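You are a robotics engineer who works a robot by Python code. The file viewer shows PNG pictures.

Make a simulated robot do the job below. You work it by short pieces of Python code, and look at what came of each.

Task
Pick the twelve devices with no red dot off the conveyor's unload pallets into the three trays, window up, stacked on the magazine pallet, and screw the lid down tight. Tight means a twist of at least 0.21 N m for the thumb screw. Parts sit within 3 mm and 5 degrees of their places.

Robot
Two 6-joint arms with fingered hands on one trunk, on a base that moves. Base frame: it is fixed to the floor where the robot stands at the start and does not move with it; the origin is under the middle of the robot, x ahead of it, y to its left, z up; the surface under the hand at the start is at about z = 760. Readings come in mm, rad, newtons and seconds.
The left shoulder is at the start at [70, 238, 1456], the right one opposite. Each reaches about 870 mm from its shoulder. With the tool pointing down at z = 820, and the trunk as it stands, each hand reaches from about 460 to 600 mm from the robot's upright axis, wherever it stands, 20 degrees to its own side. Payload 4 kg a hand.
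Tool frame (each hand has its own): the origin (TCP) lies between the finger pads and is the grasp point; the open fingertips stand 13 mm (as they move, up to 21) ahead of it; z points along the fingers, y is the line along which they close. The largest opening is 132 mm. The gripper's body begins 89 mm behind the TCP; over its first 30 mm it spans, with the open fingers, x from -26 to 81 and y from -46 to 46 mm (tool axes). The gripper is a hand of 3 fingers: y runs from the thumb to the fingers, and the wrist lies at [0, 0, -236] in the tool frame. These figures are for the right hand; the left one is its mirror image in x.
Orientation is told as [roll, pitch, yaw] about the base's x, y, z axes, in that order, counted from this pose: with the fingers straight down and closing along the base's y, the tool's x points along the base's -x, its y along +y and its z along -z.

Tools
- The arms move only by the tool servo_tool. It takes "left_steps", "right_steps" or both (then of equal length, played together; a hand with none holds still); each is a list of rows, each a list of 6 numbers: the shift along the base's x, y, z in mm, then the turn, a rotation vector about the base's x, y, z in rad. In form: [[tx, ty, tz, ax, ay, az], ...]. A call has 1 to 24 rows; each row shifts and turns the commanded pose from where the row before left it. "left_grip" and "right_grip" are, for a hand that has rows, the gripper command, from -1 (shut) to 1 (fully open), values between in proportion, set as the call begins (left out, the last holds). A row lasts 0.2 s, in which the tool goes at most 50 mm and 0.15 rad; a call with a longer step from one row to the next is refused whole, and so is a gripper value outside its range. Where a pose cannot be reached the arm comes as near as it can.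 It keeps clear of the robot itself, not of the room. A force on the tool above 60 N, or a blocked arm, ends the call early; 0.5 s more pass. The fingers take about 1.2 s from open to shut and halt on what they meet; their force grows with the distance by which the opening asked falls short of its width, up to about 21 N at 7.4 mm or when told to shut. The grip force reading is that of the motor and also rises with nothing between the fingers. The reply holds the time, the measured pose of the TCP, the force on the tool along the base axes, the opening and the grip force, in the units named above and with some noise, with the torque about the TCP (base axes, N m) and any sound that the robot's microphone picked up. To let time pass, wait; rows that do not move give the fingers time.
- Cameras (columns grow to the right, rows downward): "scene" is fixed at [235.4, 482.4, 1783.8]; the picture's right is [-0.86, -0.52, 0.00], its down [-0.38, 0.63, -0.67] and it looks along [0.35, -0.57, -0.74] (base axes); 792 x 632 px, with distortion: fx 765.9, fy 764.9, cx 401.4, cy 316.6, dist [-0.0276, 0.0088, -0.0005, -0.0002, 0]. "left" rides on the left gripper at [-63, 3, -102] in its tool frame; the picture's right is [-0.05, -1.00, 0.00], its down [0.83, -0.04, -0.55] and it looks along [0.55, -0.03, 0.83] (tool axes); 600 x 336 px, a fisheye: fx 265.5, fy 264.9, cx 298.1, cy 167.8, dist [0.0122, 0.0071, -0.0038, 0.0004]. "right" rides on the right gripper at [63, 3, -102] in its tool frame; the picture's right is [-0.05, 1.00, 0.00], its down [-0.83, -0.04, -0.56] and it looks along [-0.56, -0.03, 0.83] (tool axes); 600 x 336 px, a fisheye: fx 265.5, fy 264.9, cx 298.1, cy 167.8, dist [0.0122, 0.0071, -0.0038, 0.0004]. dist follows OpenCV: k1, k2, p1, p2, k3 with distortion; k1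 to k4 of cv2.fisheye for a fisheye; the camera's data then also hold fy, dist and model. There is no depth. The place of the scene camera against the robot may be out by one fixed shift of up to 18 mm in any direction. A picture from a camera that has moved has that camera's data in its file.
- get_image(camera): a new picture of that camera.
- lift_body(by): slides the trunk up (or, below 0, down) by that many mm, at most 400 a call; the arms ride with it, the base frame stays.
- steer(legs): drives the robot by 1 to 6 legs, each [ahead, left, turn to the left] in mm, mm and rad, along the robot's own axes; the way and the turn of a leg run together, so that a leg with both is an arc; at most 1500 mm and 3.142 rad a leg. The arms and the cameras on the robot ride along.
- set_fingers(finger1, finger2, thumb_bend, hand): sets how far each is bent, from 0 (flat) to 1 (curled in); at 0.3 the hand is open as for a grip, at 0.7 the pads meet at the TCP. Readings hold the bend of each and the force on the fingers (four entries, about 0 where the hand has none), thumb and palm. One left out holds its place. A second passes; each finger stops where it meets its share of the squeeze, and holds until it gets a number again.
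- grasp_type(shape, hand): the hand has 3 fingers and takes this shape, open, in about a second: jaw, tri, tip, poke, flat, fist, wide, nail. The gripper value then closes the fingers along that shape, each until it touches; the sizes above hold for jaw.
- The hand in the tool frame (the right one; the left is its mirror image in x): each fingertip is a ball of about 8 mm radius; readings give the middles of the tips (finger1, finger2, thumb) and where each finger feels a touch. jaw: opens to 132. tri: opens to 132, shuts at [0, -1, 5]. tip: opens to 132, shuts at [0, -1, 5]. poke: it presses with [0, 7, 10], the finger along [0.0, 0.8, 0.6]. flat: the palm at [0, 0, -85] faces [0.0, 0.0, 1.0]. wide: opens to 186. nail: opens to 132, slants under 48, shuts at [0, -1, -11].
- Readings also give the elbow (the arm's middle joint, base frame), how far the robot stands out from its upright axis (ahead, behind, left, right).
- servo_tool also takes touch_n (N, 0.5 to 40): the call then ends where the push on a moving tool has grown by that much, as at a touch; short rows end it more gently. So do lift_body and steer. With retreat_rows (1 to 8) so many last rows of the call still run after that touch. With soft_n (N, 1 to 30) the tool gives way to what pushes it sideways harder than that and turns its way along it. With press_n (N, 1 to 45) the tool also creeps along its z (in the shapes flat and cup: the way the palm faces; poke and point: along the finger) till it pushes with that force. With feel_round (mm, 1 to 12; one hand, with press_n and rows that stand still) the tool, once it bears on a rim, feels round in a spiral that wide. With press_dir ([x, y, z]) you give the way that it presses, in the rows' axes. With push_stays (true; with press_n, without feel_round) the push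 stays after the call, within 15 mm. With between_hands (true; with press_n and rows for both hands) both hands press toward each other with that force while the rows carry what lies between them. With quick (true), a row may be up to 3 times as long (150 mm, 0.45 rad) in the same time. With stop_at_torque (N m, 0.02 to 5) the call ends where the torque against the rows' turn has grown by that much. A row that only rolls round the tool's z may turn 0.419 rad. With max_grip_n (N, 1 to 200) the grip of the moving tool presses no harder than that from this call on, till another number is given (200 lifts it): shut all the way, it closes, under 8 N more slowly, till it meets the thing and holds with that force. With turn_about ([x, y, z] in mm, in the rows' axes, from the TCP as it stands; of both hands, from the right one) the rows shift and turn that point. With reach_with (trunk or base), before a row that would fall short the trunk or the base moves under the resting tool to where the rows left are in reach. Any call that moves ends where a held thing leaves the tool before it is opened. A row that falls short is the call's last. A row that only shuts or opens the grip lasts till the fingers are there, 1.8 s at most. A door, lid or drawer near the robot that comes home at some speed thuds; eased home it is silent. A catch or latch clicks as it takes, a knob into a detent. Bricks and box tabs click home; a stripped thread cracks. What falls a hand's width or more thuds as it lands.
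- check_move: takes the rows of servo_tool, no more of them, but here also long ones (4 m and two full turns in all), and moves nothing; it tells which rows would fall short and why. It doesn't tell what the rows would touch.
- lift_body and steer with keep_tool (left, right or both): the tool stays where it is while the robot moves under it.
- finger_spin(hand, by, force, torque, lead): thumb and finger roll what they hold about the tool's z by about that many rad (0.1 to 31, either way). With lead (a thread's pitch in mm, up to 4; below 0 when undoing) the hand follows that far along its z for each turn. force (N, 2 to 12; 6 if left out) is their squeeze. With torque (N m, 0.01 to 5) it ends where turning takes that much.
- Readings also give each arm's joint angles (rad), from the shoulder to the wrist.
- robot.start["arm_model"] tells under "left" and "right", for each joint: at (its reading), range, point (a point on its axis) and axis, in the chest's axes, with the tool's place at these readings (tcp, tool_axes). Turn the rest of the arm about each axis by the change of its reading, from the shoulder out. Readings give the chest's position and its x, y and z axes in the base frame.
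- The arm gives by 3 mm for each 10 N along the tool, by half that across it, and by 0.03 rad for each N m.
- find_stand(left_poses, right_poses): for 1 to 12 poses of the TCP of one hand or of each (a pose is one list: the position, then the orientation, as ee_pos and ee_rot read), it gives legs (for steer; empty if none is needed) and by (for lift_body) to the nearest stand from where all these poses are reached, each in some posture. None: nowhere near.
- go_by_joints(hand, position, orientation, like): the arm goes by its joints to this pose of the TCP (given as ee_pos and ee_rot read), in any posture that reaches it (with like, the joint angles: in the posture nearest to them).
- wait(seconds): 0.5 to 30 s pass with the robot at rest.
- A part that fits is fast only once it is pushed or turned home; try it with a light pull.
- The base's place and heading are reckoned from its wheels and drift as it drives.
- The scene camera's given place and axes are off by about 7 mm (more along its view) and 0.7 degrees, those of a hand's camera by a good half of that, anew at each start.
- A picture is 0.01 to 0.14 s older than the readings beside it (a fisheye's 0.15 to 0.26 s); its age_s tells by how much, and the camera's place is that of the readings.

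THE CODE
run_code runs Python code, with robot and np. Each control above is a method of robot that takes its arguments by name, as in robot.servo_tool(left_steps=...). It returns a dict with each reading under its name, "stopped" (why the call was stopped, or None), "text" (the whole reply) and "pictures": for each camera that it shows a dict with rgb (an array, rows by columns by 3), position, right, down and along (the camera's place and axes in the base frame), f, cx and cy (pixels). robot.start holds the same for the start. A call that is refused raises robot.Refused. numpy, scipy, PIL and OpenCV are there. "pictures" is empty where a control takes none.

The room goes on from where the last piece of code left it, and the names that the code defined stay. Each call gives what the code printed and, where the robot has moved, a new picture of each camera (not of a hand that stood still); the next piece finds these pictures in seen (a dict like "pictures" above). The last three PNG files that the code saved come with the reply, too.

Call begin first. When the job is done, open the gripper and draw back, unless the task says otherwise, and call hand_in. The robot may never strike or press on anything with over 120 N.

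Request:
begin()

```text
The code runs in /workdir/runs/start0.
time_s: 0.0
left_ee_pos: [397.2, 449.2, 1144.3]
left_ee_rot: [0.001, 0.001, -0.001]
left_ft_force: [0.2, -0.5, -0.2]
left_torque: [-0.04, 0.01, -0.03]
left_width: 131.9
left_grip_force: 0.1
left_shape: jaw
left_bend: [0.3, 0.3, 0.3]
left_finger forces: [0.1, 0.0, 0.0, 0.0, 0.0, 0.0]
left_fingertips: [[-11.6, 73.8, 4.8], [12.0, 74.0, 4.8], [0.0, -74.5, 3.7]]
left_joint angles: [-0.07, 1.335, 0.0, 2.002, 1.328, -1.604, 1.99]
left_elbow: [93.4, 549.7, 1379.3]
right_ee_pos: [537.3, -310.1, 986.6]
right_ee_rot: [-0.002, 0.002, 0.0]
right_ft_force: [0.0, -0.3, -0.6]
right_torque: [-0.04, -0.03, -0.03]
right_width: 131.9
right_grip_force: 0.1
right_shape: jaw
right_bend: [0.3, 0.3, 0.3]
right_finger forces: [0.0, 0.0, 0.0, 0.0, 0.0, 0.0]
right_fingertips: [[12.6, 74.2, 4.3], [-12.4, 74.2, 4.4], [0.8, -75.1, 4.2]]
right_joint angles: [0.407, 0.182, 0.0, 1.403, 0.171, -1.81, -1.602]
right_elbow: [221.4, -297.1, 1178.2]
trunk travel left (down, up): [-901.0, 39.0]
robot x, y, heading: [-0.9, 1.5, -0.006]
stands out: [576.0, 235.0, 623.0, 395.0]
chest position: [3.6, 1.9, 1454.8]
chest axes: [[1.0, 0.0, -0.0022], [0.0, 1.0, -0.0008], [0.0022, 0.0008, 1.0]]
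at 0 s; pictures: scene, right, left
```

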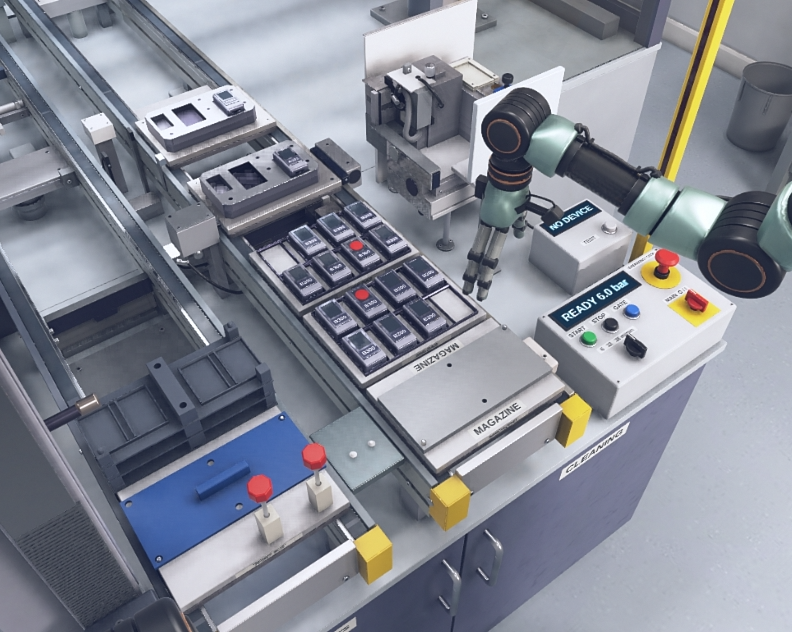

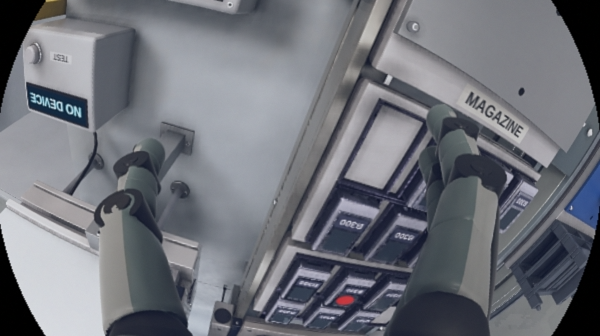

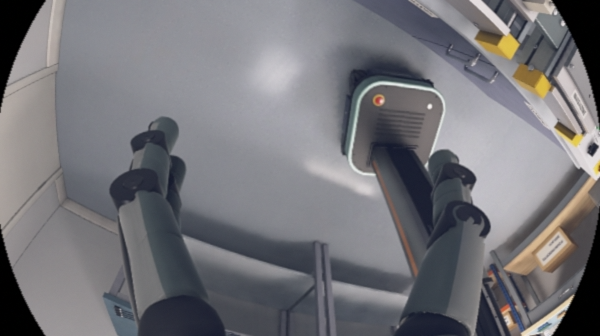

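```python
import cv2, os, time
from PIL import Image
print(robot.start.keys())
for k,v in robot.start['pictures'].items():
    print(k,{a:(b if a!='rgb' else b.shape) for a,b in v.items()})
print(robot.start['arm_model'])
def up(p,box,s,name):
    im=Image.fromarray(p['rgb']).crop(box); im=im.resize((int(im.width*s),int(im.height*s)),Image.LANCZOS); im.save(name)
P0=robot.start['pictures']
up(P0['scene'],(40,300,440,632),3,'a.png')
up(P0['scene'],(220,180,600,500),3,'b.png')
up(P0['scene'],(120,50,400,270),4,'c.png')
```

```text
dict_keys(['stopped', 'text', 'time_s', 'left_ee_pos', 'left_ee_rot', 'left_ft_force', 'left_torque', 'left_width', 'left_grip_force', 'left_shape', 'left_bend', 'left_finger forces', 'left_fingertips', 'left_joint angles', 'left_elbow', 'right_ee_pos', 'right_ee_rot', 'right_ft_force', 'right_torque', 'right_width', 'right_grip_force', 'right_shape', 'right_bend', 'right_finger forces', 'right_fingertips', 'right_joint angles', 'right_elbow', 'trunk travel left (down, up)', 'robot x, y, heading', 'stands out', 'chest position', 'chest axes', 'pictures', 'arm_model'])
scene {'position': array([ 235.4,  482.4, 1783.8]), 'right': array([-0.8551, -0.5185,  0.    ]), 'down': array([-0.3839,  0.6331, -0.6722]), 'along': array([ 0.3485, -0.5748, -0.7404]), 'f': 765.9, 'cx': 401.4, 'cy': 316.6, 'fy': 764.9, 'dist': array([-0.0276,  0.0088, -0.0005, -0.0002,  0.    ]), 'model': 'radial', 'age_s': 0.034, 'rgb': (632, 792, 3)}
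right {'position': array([ 474.7, -306.5, 1088.4]), 'right': array([ 0.0513,  0.9987, -0.0024]), 'down': array([ 0.8314, -0.0414,  0.554 ]), 'along': array([ 0.5531, -0.0305, -0.8325]), 'f': 265.5, 'cx': 298.1, 'cy': 167.8, 'fy': 264.9, 'dist': array([ 0.0122,  0.0071, -0.0038,  0.0004]), 'model': 'fisheye', 'age_s': 0.175, 'rgb': (336, 600, 3)}
left {'position': array([ 459.4,  452.2, 1247.8]), 'right': array([ 5.170e-02, -9.987e-01, -4.000e-04]), 'down': array([-0.8302, -0.0433,  0.5559]), 'along': array([-0.5552, -0.0283, -0.8313]), 'f': 265.5, 'cx': 298.1, 'cy': 167.8, 'fy': 264.9, 'dist': array([ 0.0122,  0.0071, -0.0038,  0.0004]), 'model': 'fisheye', 'age_s': 0.193, 'rgb': (336, 600, 3)}
{'left': {'at': [-0.06946, 1.3357, 0.0, 2.00189, 1.32767, -1.60413, 1.9895], 'range': [[-1.15192, 2.96706], [-0.40143, 2.56563], [0.0, 0.0], [0.03491, 2.51327], [-2.86234, 2.86234], [-2.00713, 2.00713], [-3.00197, 3.00197]], 'point': [[66.8, 166.7, 0.7], [66.8, 236.5, 0.8], [65.3, 330.0, -21.5], [91.6, 548.3, -75.5], [195.8, 533.7, -79.0], [391.7, 446.5, -71.3], [391.8, 446.6, -126.3]], 'axis': [[0.0, -1.0, -0.0008], [0.9977, 0.0001, -0.0672], [0.0, 0.0, 0.0], [-0.0653, -0.2322, -0.9705], [-0.913, 0.4064, -0.0358], [-0.4066, -0.9136, -0.002], [-0.0031, -0.0009, 1.0]], 'slides': [False, False, False, False, False, False, False], 'tcp': [392.4, 446.7, -307.7], 'tool_axes': [[-1.0, 0.0, -0.0031], [0.0, 1.0, 0.0009], [0.0031, 0.0009, -1.0]]}, 'right': {'at': [0.40579, 0.18099, 0.0, 1.40324, 0.17104, -1.81026, -1.60186], 'range': [[-1.15192, 2.96706], [-0.40143, 2.56563], [0.0, 0.0], [0.03491, 2.51327], [-2.86234, 2.86234], [-2.00713, 2.00713], [-3.00197, 3.00197]], 'point': [[66.8, -169.0, 0.5], [66.8, -238.8, 0.4], [104.3, -256.1, -86.4], [219.3, -296.3, -277.2], [324.2, -304.7, -281.5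], [532.3, -311.1, -229.9], [532.5, -311.1, -284.9]], 'axis': [[0.0, -1.0, -0.0008], [-0.9179, 0.0003, -0.3968], [0.0, 0.0, 0.0], [-0.0714, -0.9838, 0.1645], [0.9702, -0.0302, 0.2406], [-0.0309, -0.9995, -0.0008], [0.0035, 0.0007, -1.0]], 'slides': [False, False, False, False, False, False, False], 'tcp': [533.1, -311.0, -466.3], 'tool_axes': [[-1.0, -0.0002, -0.0035], [-0.0002, 1.0, 0.0007], [0.0035, 0.0007, -1.0]]}}
at 0 s; pictures: a.png, b.png, c.png
```

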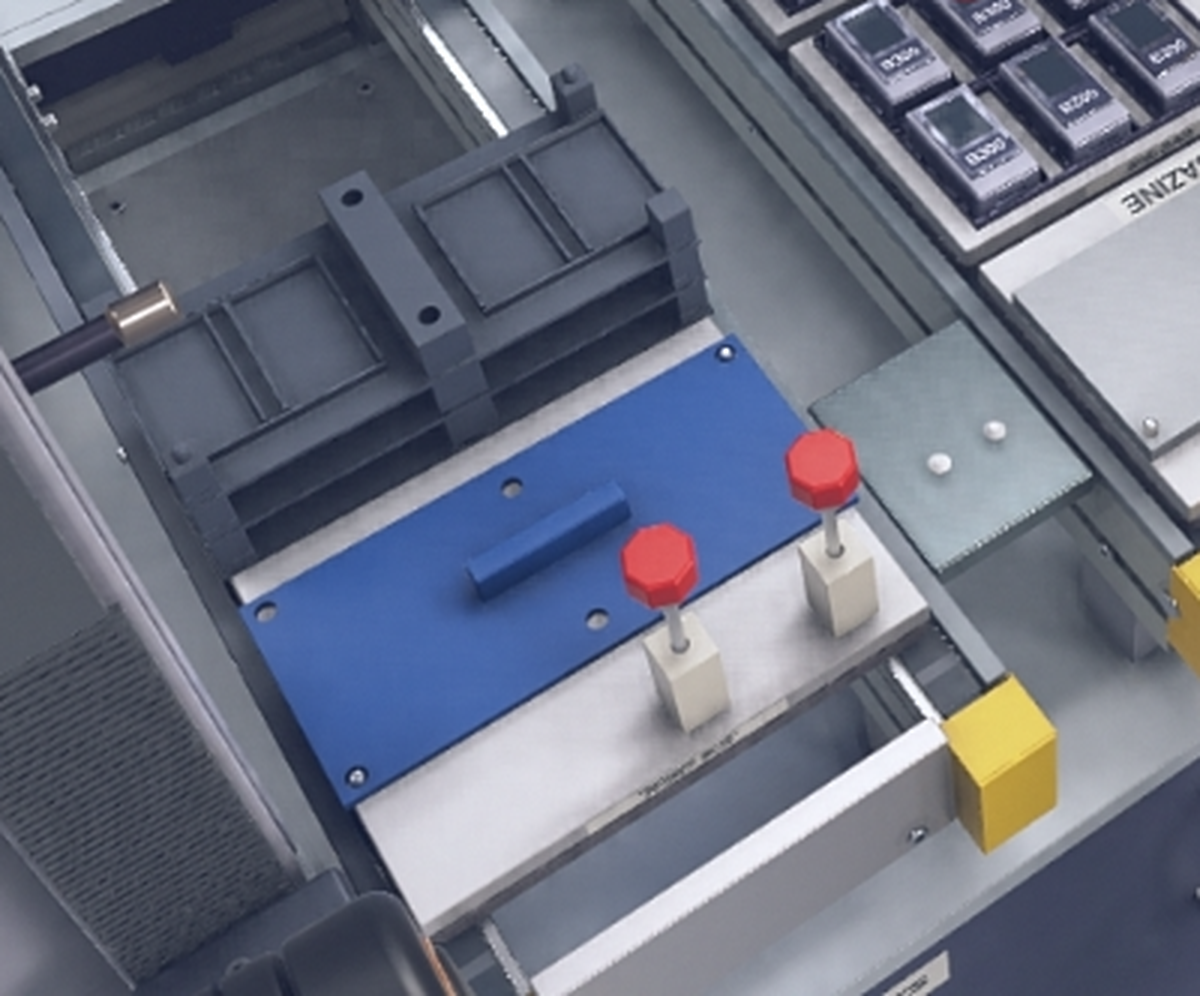

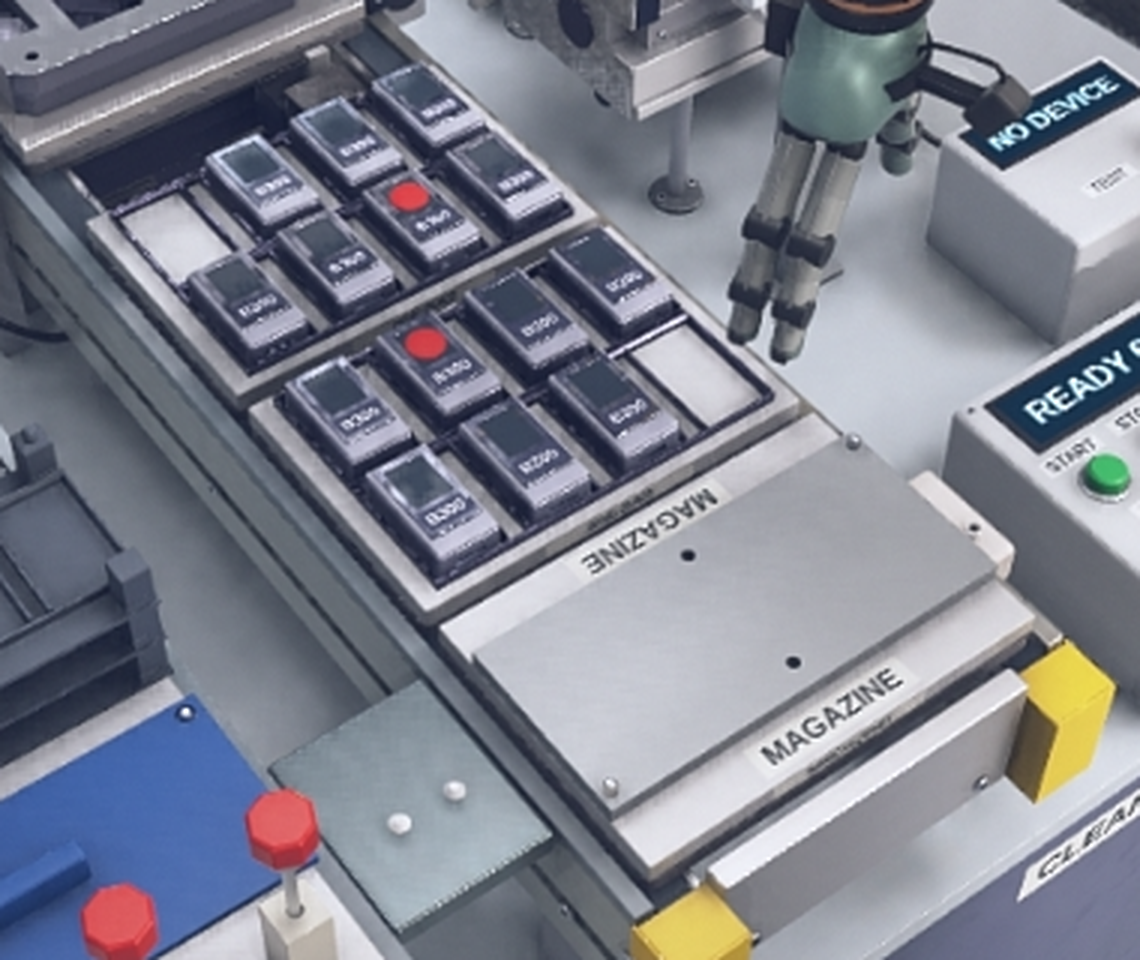

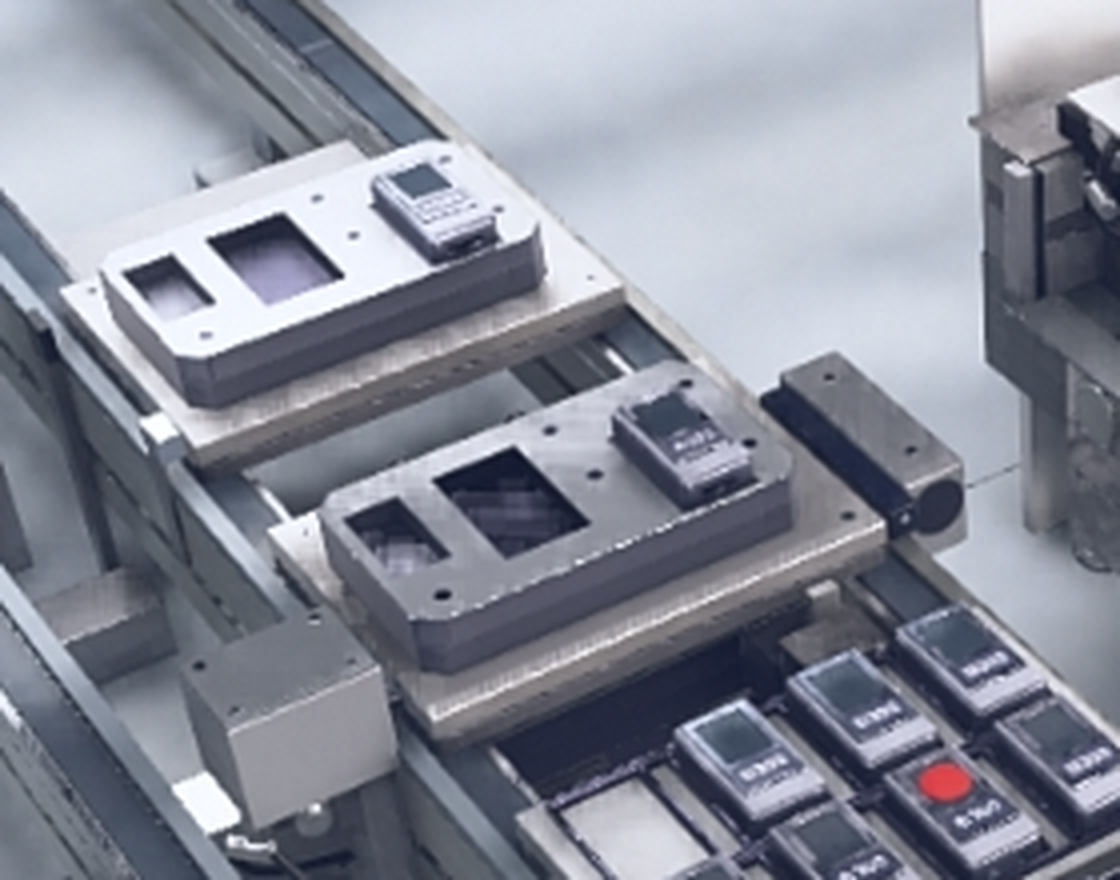

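```python
from scipy.spatial.transform import Rotation as Rot
np.set_printoptions(precision=2,suppress=True,linewidth=150)
def Kof(p): return np.array([[p['f'],0,p['cx']],[0,p['fy'],p['cy']],[0,0,1.]])
def Rof(p): 
    R=np.stack([p['right'],p['down'],p['along']],1); u,s,vt=np.linalg.svd(R); return u@vt
def rays(p,uv):
    uv=np.array(uv,float).reshape(-1,1,2)
    if p['model']=='fisheye':
        x=(uv[:,0,0]-p['cx'])/p['f']; y=(uv[:,0,1]-p['cy'])/p['fy']; rd=np.hypot(x,y)+1e-12; th=rd.copy(); k=p['dist']
        for i in range(20): th=rd/(1+k[0]*th**2+k[1]*th**4+k[2]*th**6+k[3]*th**8)
        d=np.stack([np.sin(th)*x/rd,np.sin(th)*y/rd,np.cos(th)],1)
    else:
        n=cv2.undistortPoints(uv,Kof(p),np.array(p['dist'])).reshape(-1,2)
        d=np.c_[n,np.ones(len(n))]; d/=np.linalg.norm(d,axis=1)[:,None]
    return d@Rof(p).T
def proj(p,X):
    X=np.array(X,float); sh=X.shape[:-1]; c=(X.reshape(-1,3)-p['position'])@Rof(p)
    k=p['dist']
    if p['model']=='fisheye':
        r=np.hypot(c[:,0],c[:,1])+1e-12; th=np.arctan2(r,c[:,2]); rd=th*(1+k[0]*th**2+k[1]*th**4+k[2]*th**6+k[3]*th**8)
        x=rd*c[:,0]/r; y=rd*c[:,1]/r
    else:
        a=c[:,0]/c[:,2]; b=c[:,1]/c[:,2]; r2=a*a+b*b; g=1+k[0]*r2+k[1]*r2**2+k[4]*r2**3
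        x=a*g+2*k[2]*a*b+k[3]*(r2+2*a*a); y=b*g+k[2]*(r2+2*b*b)+2*k[3]*a*b
    return np.stack([p['f']*x+p['cx'],p['fy']*y+p['cy']],1).reshape(*sh,2)
def onz(p,uv,z):
    d=rays(p,uv); t=(z-p['position'][2])/d[:,2]; return p['position']+d*t[:,None]
def tri(obs):
    A=np.zeros((3,3));b=np.zeros(3)
    for p,uv in obs:
        d=rays(p,uv)[0]; M=np.eye(3)-np.outer(d,d); A+=M; b+=M@p['position']
    X=np.linalg.solve(A,b); return X,[np.round(proj(p,X)-np.array(uv),1) for p,uv in obs]
S=P0['scene'];Rr=P0['right']
print('reddot',tri([(S,(355.6,245.3)),(Rr,(345,300))]))
print('hole',tri([(S,(449.3,365)),(Rr,(521,91.5))]))
print('pin',tri([(S,(504.5,327)),(Rr,(414,26))]))
for n,uv in dict(h1=(449.3,365),h2=(484.5,400.6),pin1=(504.5,327),pin2=(423.5,442.5),d1=(362,294),d2=(355.6,245.3),lidh1=(210.7,462.7),lidh2=(238.7,506),lidc=(159,559),lidc2=(282,417.5),trayh=(157,366),trayh2=(183,405),s1=(260,488),s2=(314,456)).items():
    print(n,onz(S,uv,850)[0],onz(S,uv,900)[0])
```

```text
reddot (array([ 776.46, -267.1 ,  935.84]), [array([0.3, 2.5]), array([-1.5,  2.9])])
hole (array([ 524.28, -135.14,  929.8 ]), [array([3.6, 2.3]), array([-0.1,  7.7])])
pin (array([ 487.52, -238.53,  934.82]), [array([4. , 1.4]), array([ 1.8, 10.1])])
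h1 [ 558.28 -194.03  850.  ] [ 540.99 -157.81  900.  ]
h2 [ 480.19 -161.52  850.  ] [ 467.08 -127.04  900.  ]
pin1 [ 519.58 -309.95  850.  ] [ 504.37 -267.53  900.  ]
pin2 [521.26 -50.19 850.  ] [505.95 -21.68 900.  ]
d1 [ 758.77 -252.19  850.  ] [ 730.75 -212.86  900.  ]
d2 [ 835.37 -348.16  850.  ] [ 803.25 -303.69  900.  ]
lidh1 [760.16 134.25 850.  ] [732.06 152.89 900.  ]
lidh2 [683.4  166.41 850.  ] [659.41 183.33 900.  ]
lidc [722.74 278.92 850.  ] [696.65 289.81 900.  ]
lidc2 [721.07  20.41 850.  ] [695.06  45.14 900.  ]
trayh [946.78  44.24 850.  ] [908.69  67.71 900.  ]
trayh2 [861.26  79.37 850.  ] [827.74 100.95 900.  ]
s1 [675.89 129.79 850.  ] [652.31 148.67 900.  ]
s2 [642.37  49.64 850.  ] [620.58  72.81 900.  ]
at 0 s; pictures: none, as the robot has not moved
```

```python
from PIL import ImageDraw
def ortho(p,c,z,half,res,ang=0.,grid=50,name=None,marks=None):
    # picture: up = +u (direction ang from base x), left = +v
    hu,hv=(half,half) if np.isscalar(half) else half
    nu,nv=int(2*hu/res),int(2*hv/res)
    U=hu-(np.arange(nu)+.5)*res; V=hv-(np.arange(nv)+.5)*res
    eu=np.array([np.cos(ang),np.sin(ang)]); ev=np.array([-np.sin(ang),np.cos(ang)])
    XY=np.array(c[:2])+U[:,None,None]*eu+V[None,:,None]*ev
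    X=np.concatenate([XY,np.full((nu,nv,1),z)],2)
    uv=proj(p,X).astype(np.float32)
    im=cv2.remap(p['rgb'],uv[...,0],uv[...,1],cv2.INTER_CUBIC)
    if name:
        I=Image.fromarray(im); d=ImageDraw.Draw(I)
        if grid:
            for g in np.arange(-(hu//grid)*grid,hu+1,grid):
                r=(hu-g)/res; d.line([(0,r),(12,r)],fill=(255,255,0)); d.text((14,r-5),'%g'%g,fill=(255,255,0))
            for g in np.arange(-(hv//grid)*grid,hv+1,grid):
                r=(hv-g)/res; d.line([(r,0),(r,12)],fill=(255,255,0)); d.text((r-8,14),'%g'%g,fill=(255,255,0))
            for g in np.arange(-(hu//grid)*grid,hu+1,grid):
                for h in np.arange(-(hv//grid)*grid,hv+1,grid):
                    r=(hu-g)/res;q=(hv-h)/res; d.line([(q-2,r),(q+2,r)],fill=(255,255,0)); d.line([(q,r-2),(q,r+2)],fill=(255,255,0))
        I.save(name)
    return im
ortho(S,(600,0),910,(500,600),1.0,0,100,'a.png');
for n,uv in dict(e1=(400,590),e2=(725,345),floor=(630,520),floor2=(505,625)).items():
    print(n,onz(S,uv,760)[0],onz(S,uv,0)[0],onz(S,uv,100)[0])
```

```text
e1 [456.82 120.83 760.  ] [ 621.19 -147.57    0.  ] [ 599.57 -112.25  100.  ]
e2 [ 196.67 -549.09  760.  ] [  167.93 -1314.8     -0.  ] [  171.71 -1214.05   100.  ]
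floor [ 223.71 -141.99  760.  ] [ 215.02 -605.49   -0.  ] [ 216.17 -544.5   100.  ]
floor2 [312.81  89.56 760.  ] [ 370.27 -202.06    0.  ] [ 362.71 -163.69  100.  ]
at 0 s; pictures: a.png
```

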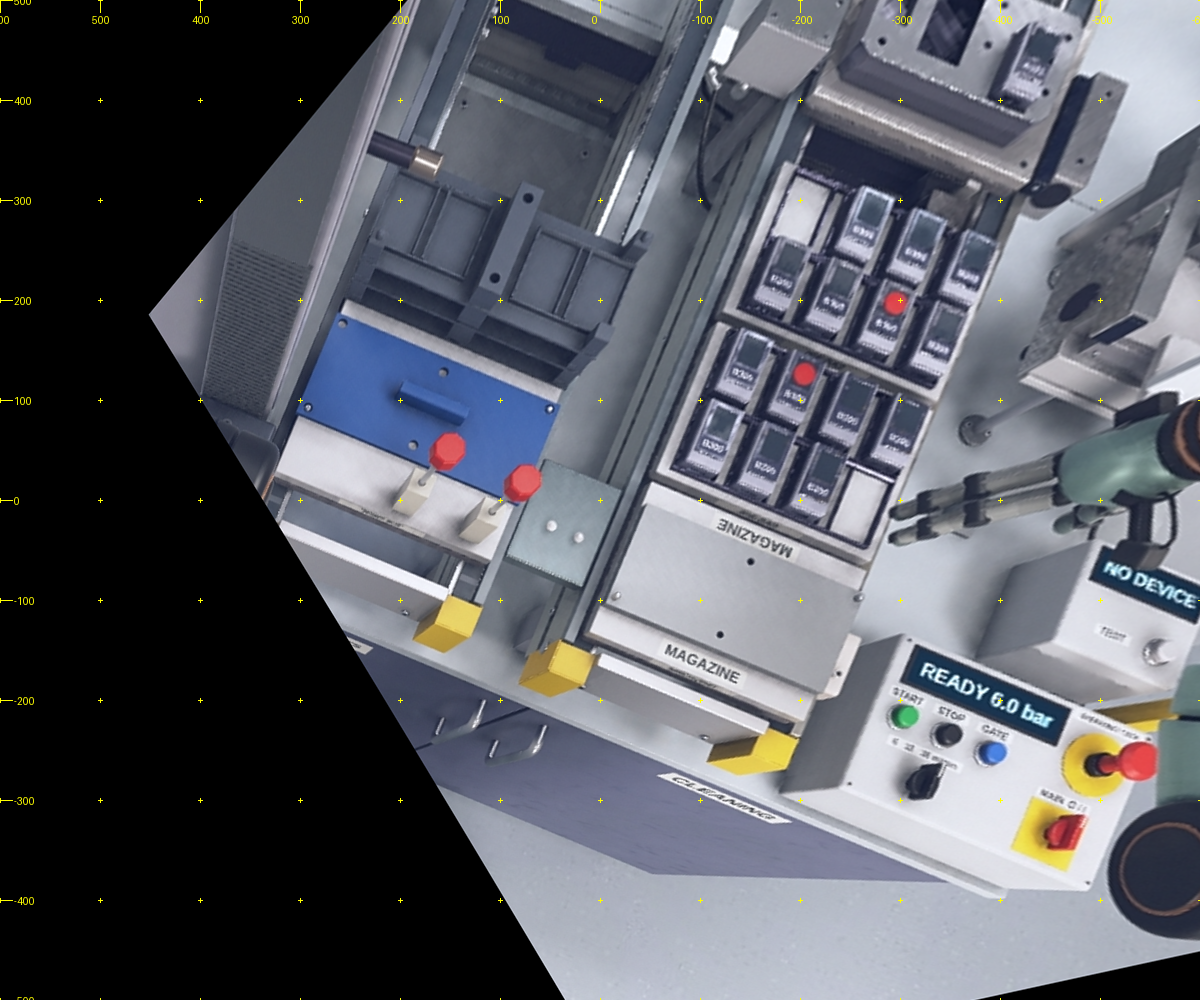

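```python
R0=np.diag([-1.,1,-1])
ST=dict(robot.start)
def upd(r):
    for k,v in r.items():
        if k not in('pictures',): ST[k]=v
    return r
def rpy2R(e): return Rot.from_euler('xyz',e).as_matrix()@R0
def R2rpy(R): return Rot.from_matrix(R@R0).as_euler('xyz')
def pos(h='right'): return np.array(ST[h+'_ee_pos'],float)
def ori(h='right'): return rpy2R(ST[h+'_ee_rot'])
def rows_to(h,p=None,R=None,step=40,astep=0.12,nmin=1):
    dp=np.zeros(3) if p is None else np.array(p,float)-pos(h)
    if R is not None and np.shape(R)==(3,): R=rpy2R(R)
    dr=np.zeros(3) if R is None else Rot.from_matrix(R@ori(h).T).as_rotvec()
    n=max(nmin,int(np.ceil(np.linalg.norm(dp)/step)),int(np.ceil(np.linalg.norm(dr)/astep)))
    return [list(np.r_[dp,dr]/n)]*n
def servo(h,rows,grip=None,**kw):
    r=None
    for i in range(0,len(rows),24):
        a={h+'_steps':[list(map(float,x)) for x in rows[i:i+24]]}
        if grip is not None: a[h+'_grip']=float(grip)
        r=upd(robot.servo_tool(**a,**kw))
        if r['stopped']: print('STOPPED:',r['stopped']); break
    return r
def show(h='right'):
    print(h,'pos',pos(h),'rot',np.round(ST[h+'_ee_rot'],3).tolist(),'F',ST[h+'_ft_force'],'w',ST[h+'_width'],'gf',ST[h+'_grip_force'],'j',np.round(ST[h+'_joint angles'],2).tolist())
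r=robot.check_move(left_steps=[[0,0,0,0,0,-2.0]]); print(r['text'])
r=robot.check_move(left_steps=[[0,0,0,0,0,2.0]]); print(r['text'])
r=robot.check_move(left_steps=[[0,0,0,0,0,3.3]]); print(r['text'])
r=robot.check_move(left_steps=[[0,0,0,0,0,-3.3]]); print(r['text'])
```

```text
every row is in reach
left fingertips at the last pose, as now bent (base frame): [[458.0, 406.0, 1141.0], [468.0, 428.0, 1141.0], [327.0, 479.0, 1142.0]]
left hand would fall short: row 1 (row 1: joint 6 at its end (1 is at the shoulder); short by 2.0 mm and 0.96 rad; another posture of the arm reaches the last pose; with reach_with the robot looks for a place from which the rows are in reach)
left fingertips at the last pose, as now bent (base frame): [[323.0, 428.0, 1141.0], [333.0, 406.0, 1141.0], [463.0, 479.0, 1142.0]]
left hand would fall short: row 1 (row 1: joint 6 at its end (1 is at the shoulder); short by 2.0 mm and 2.251 rad; another posture of the arm reaches the last pose; with reach_with the robot looks for a place from which the rows are in reach)
left fingertips at the last pose, as now bent (base frame): [[395.0, 373.0, 1141.0], [419.0, 377.0, 1141.0], [383.0, 522.0, 1142.0]]
every row is in reach
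left fingertips at the last pose, as now bent (base frame): [[372.0, 377.0, 1141.0], [395.0, 373.0, 1141.0], [407.0, 522.0, 1142.0]]
at 0 s; pictures: scene
```

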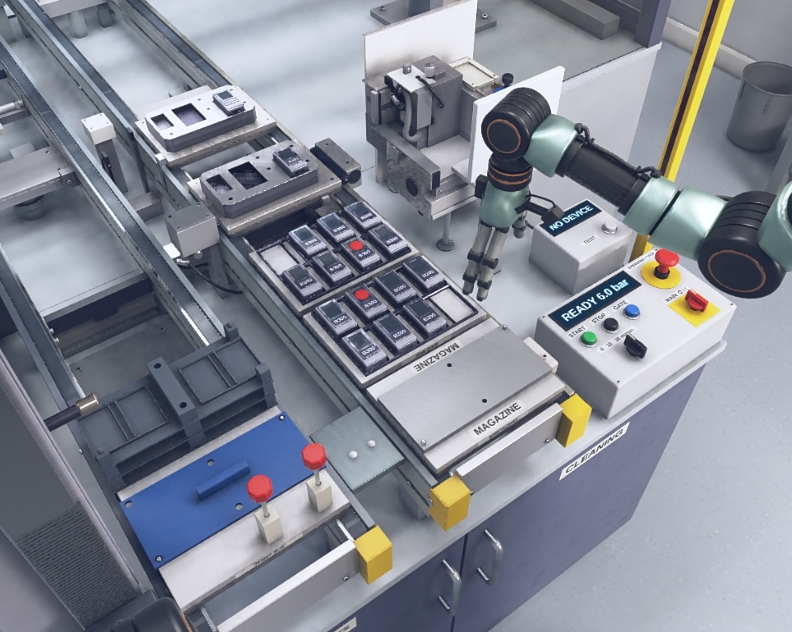

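```python
r=servo('left',[[0,0,0,0,0,-0.14]]*24); show('left'); print(r['text'])
```

```text
left pos [ 397.2  448.9 1144.2] rot [-0.002, -0.001, 2.922] F [-0.3, 0.9, -0.7] w 131.9 gf 0.1 j [-0.07, 1.33, 0.0, 2.0, 1.32, -1.61, -1.37]
time_s: 5.4
left_ee_pos: [397.2, 448.9, 1144.2]
left_ee_rot: [-0.002, -0.001, 2.922]
left_ft_force: [-0.3, 0.9, -0.7]
left_torque: [0.06, 0.01, -0.02]
left_width: 131.9
left_grip_force: 0.1
left_shape: jaw
left_bend: [0.3, 0.3, 0.3]
left_finger forces: [0.0, 0.0, 0.1, 0.1, 0.0, 0.1]
left_fingertips: [[-11.6, 73.8, 4.8], [12.0, 74.0, 4.8], [0.0, -74.5, 3.7]]
left_joint angles: [-0.068, 1.33, 0.0, 2.005, 1.319, -1.611, -1.368]
left_elbow: [94.4, 551.5, 1376.5]
right_ee_pos: [537.7, -309.8, 986.7]
right_ee_rot: [-0.002, 0.002, 0.0]
right_ft_force: [-0.2, 0.4, 0.3]
right_torque: [0.03, -0.01, 0.0]
right_width: 131.9
right_grip_force: 0.1
right_shape: jaw
right_bend: [0.3, 0.3, 0.3]
right_finger forces: [0.0, 0.0, 0.0, 0.0, 0.1, 0.1]
right_fingertips: [[12.6, 74.2, 4.3], [-12.4, 74.2, 4.4], [0.8, -75.1, 4.2]]
right_joint angles: [0.407, 0.18, 0.0, 1.401, 0.169, -1.812, -1.602]
right_elbow: [221.4, -297.1, 1178.2]
left joints allow a turn about the tool's z of: [1.571, -4.363]
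trunk travel left (down, up): [-901.0, 39.0]
robot x, y, heading: [-0.9, 1.5, -0.006]
stands out: [577.0, 235.0, 623.0, 395.0]
chest position: [3.8, 1.9, 1454.8]
chest axes: [[1.0, 0.0, -0.0023], [0.0, 1.0, -0.0008], [0.0023, 0.0008, 1.0]]
at 5 s; pictures: scene, left
```

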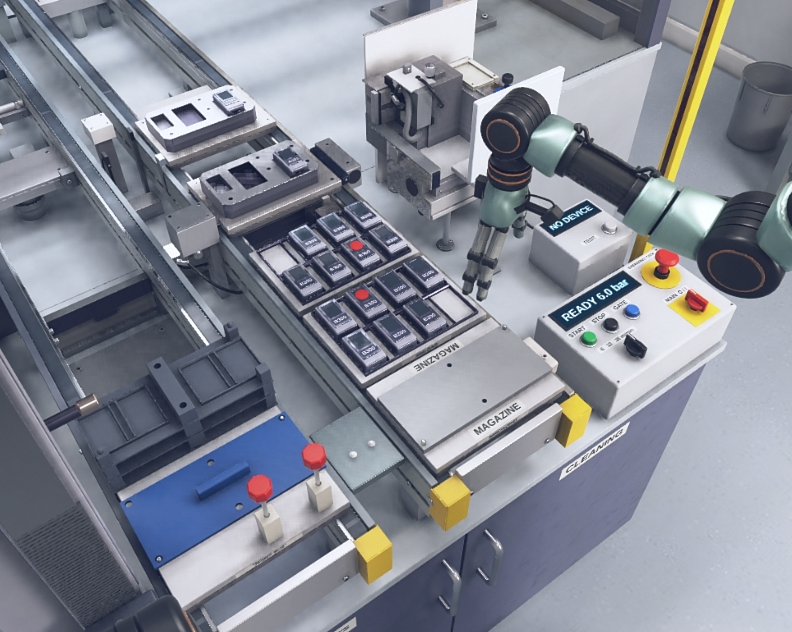

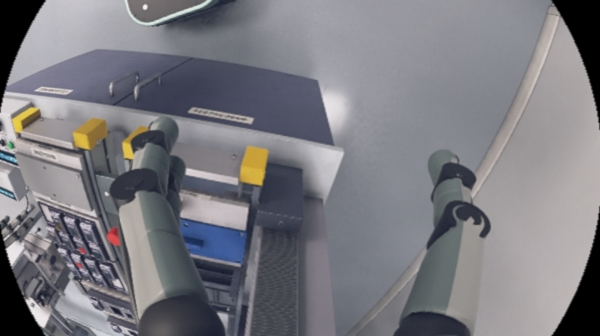

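```python
def snap(c='right'):
    r=robot.get_image(camera=c); upd(r); return r['pictures'][c]
def big(p,name,s=2.5,box=None,flip=True):
    im=Image.fromarray(p['rgb'])
    if box: im=im.crop(box)
    im=im.resize((int(im.width*s),int(im.height*s)),Image.BICUBIC)
    if flip: im=im.rotate(180)
    im.save(name)
L1=seen['left']
a=-0.38
ax=np.array([np.sin(a),-np.cos(a),0])
rows=[list(np.r_[0,0,10,ax*0.1])]*6
print(robot.check_move(left_steps=rows)['text'])
r=servo('left',rows); show('left')
r=servo('right',[[0,0,35,0,0,-0.095]]*4); show()
robot.wait(seconds=0.5)
L2=snap('left'); R2=snap('right'); big(L2,'a.png',flip=False); big(R2,'b.png',flip=False)
```

```text
left hand would fall short: row 1, 2, 3, 4, 5, 6 (row 1: the arm can't take that pose from this posture; short by 8.0 mm and 0.07 rad; the last pose is in reach with the trunk moved by -350.0 mm; with reach_with the robot looks for a place from which the rows are in reach)
left fingertips at the last pose, as now bent (base frame): [[370.0, 377.0, 1202.0], [390.0, 374.0, 1215.0], [416.0, 520.0, 1196.0]]
left pos [ 399.5  448.5 1147.3] rot [0.005, 0.023, 2.924] F [-0.8, 0.3, -0.1] w 131.9 gf 0.1 j [-0.21, 1.56, 0.0, 2.02, 1.47, -1.36, -1.34]
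right pos [ 536.3 -310.1 1060.5] rot [-0.003, -0.004, -0.203] F [-0.1, -0.9, -0.4] w 131.9 gf 0.1 j [0.46, 0.21, 0.0, 1.56, 0.21, -2.02, -1.37]
at 8 s; pictures: scene, right, a.png, b.png
```

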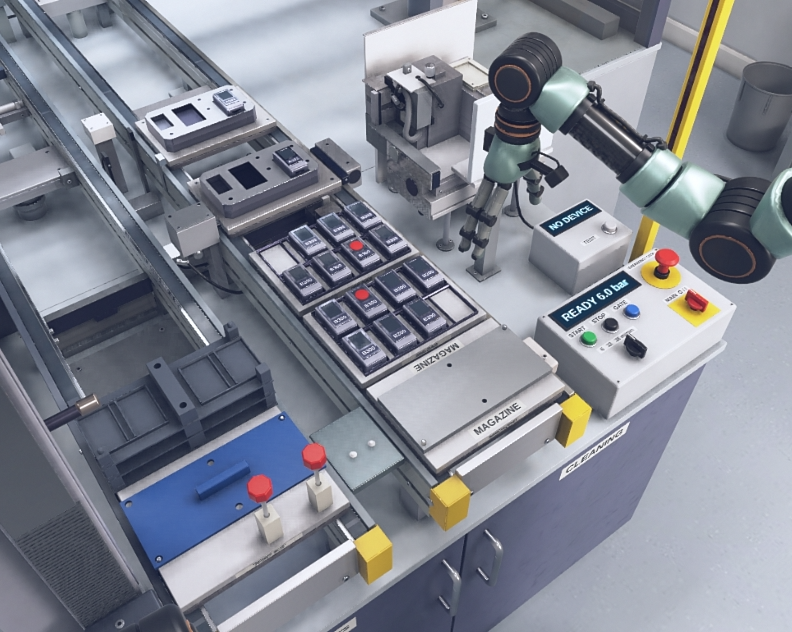

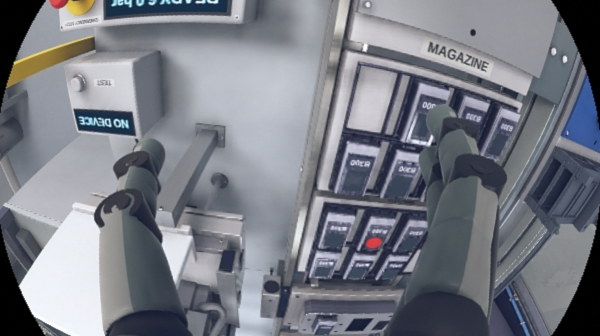

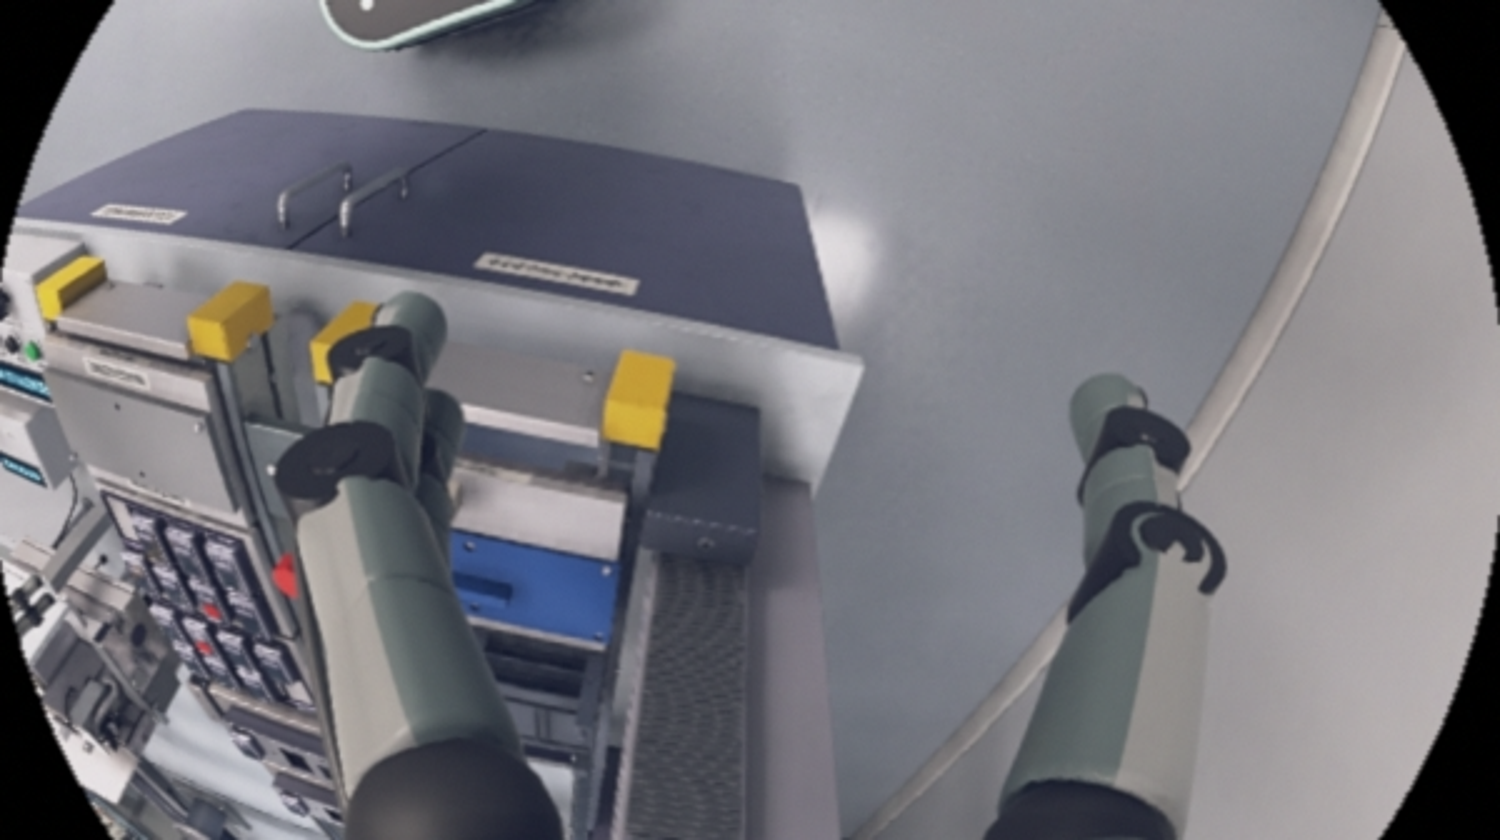

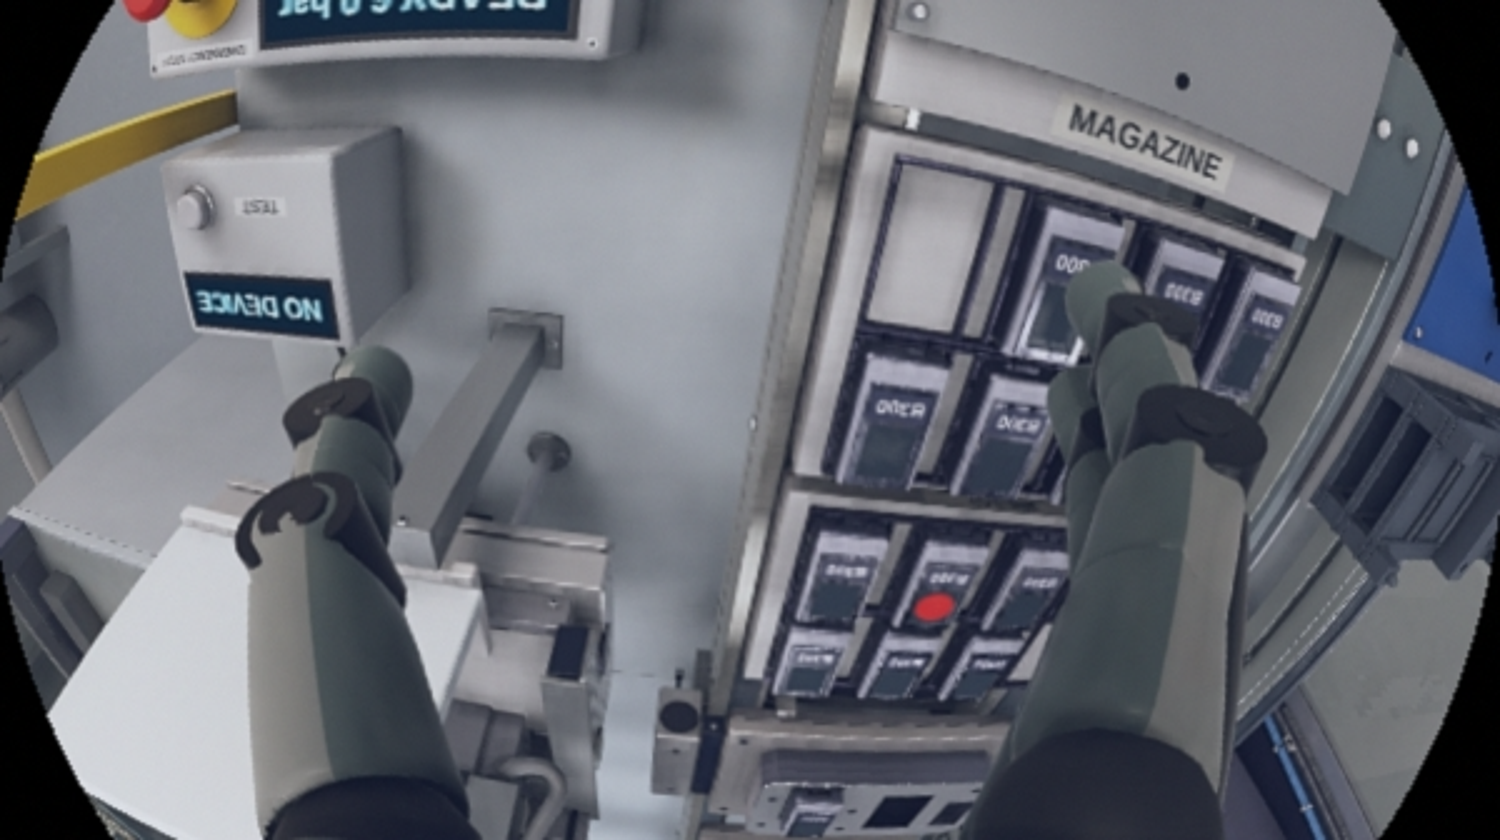

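```python
AM=robot.start['arm_model']
def fk(h,q):
    m=AM[h]; R=np.eye(3); t=np.zeros(3); pts=[]
    for i in range(7):
        a=np.array(m['axis'][i],float); c=np.array(m['point'][i],float)
        pts.append(R@c+t)
        if np.linalg.norm(a)<.5: continue
        Ri=Rot.from_rotvec(a/np.linalg.norm(a)*(q[i]-m['at'][i])).as_matrix()
        t=t+R@(c-Ri@c); R=R@Ri
    T=np.array(m['tool_axes'],float).T
    return R@np.array(m['tcp'])+t,R@T,np.array(pts)
def chest(): return np.array(ST['chest position']),np.array(ST['chest axes']).T
cp,cR=chest()
for h in('left','right'):
    p,R,_=fk(h,ST[h+'_joint angles']); print(cR@p+cp,pos(h),Rot.from_matrix(cR@R@ori(h).T).as_rotvec())
L0=P0['left']
for z in (150,250,320): 
    print(z,onz(L0,[(355,80),(400,77),(440,88),(447,105),(350,160),(365,176),(378,100)],z).round().tolist())
ortho(L0,(0,0),250,(450,450),1.0,0,100,'a.png');
ortho(L1,(400,0),0,(500,700),1.0,-0.38,100,'b.png');
ortho(L1,(400,0),760,(500,700),1.0,-0.38,100,'c.png');
for pose in ([850,-304,930,0,0,-0.38],[850,-304,930,0,0,1.19],[850,70,980,0,0,-0.38]):
    print(robot.find_stand(right_poses=[pose])['text'])
```

```text
[ 395.43  446.06 1149.38] [ 399.5  448.7 1147.3] [ 0. -0. -0.]
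[ 533.04 -312.62 1061.41] [ 536.3 -310.1 1060.5] [0. 0. 0.]
150 [[188.0, 197.0, 150.0], [225.0, -3.0, 150.0], [203.0, -216.0, 150.0], [126.0, -279.0, 150.0], [-214.0, 161.0, 150.0], [-307.0, 65.0, 150.0], [107.0, 79.0, 150.0]]
250 [[212.0, 220.0, 250.0], [246.0, 38.0, 250.0], [227.0, -155.0, 250.0], [156.0, -212.0, 250.0], [-153.0, 188.0, 250.0], [-237.0, 101.0, 250.0], [139.0, 113.0, 250.0]]
320 [[230.0, 236.0, 320.0], [261.0, 67.0, 320.0], [243.0, -112.0, 320.0], [177.0, -166.0, 320.0], [-110.0, 206.0, 320.0], [-188.0, 125.0, 320.0], [162.0, 137.0, 320.0]]
legs: None
by: None
legs: None
by: None
legs: [[150.0, 75.0, 0.0], [0.0, 0.0, 1.047]]
by: 0.0
at 8 s; pictures: scene, a.png, b.png, c.png
```

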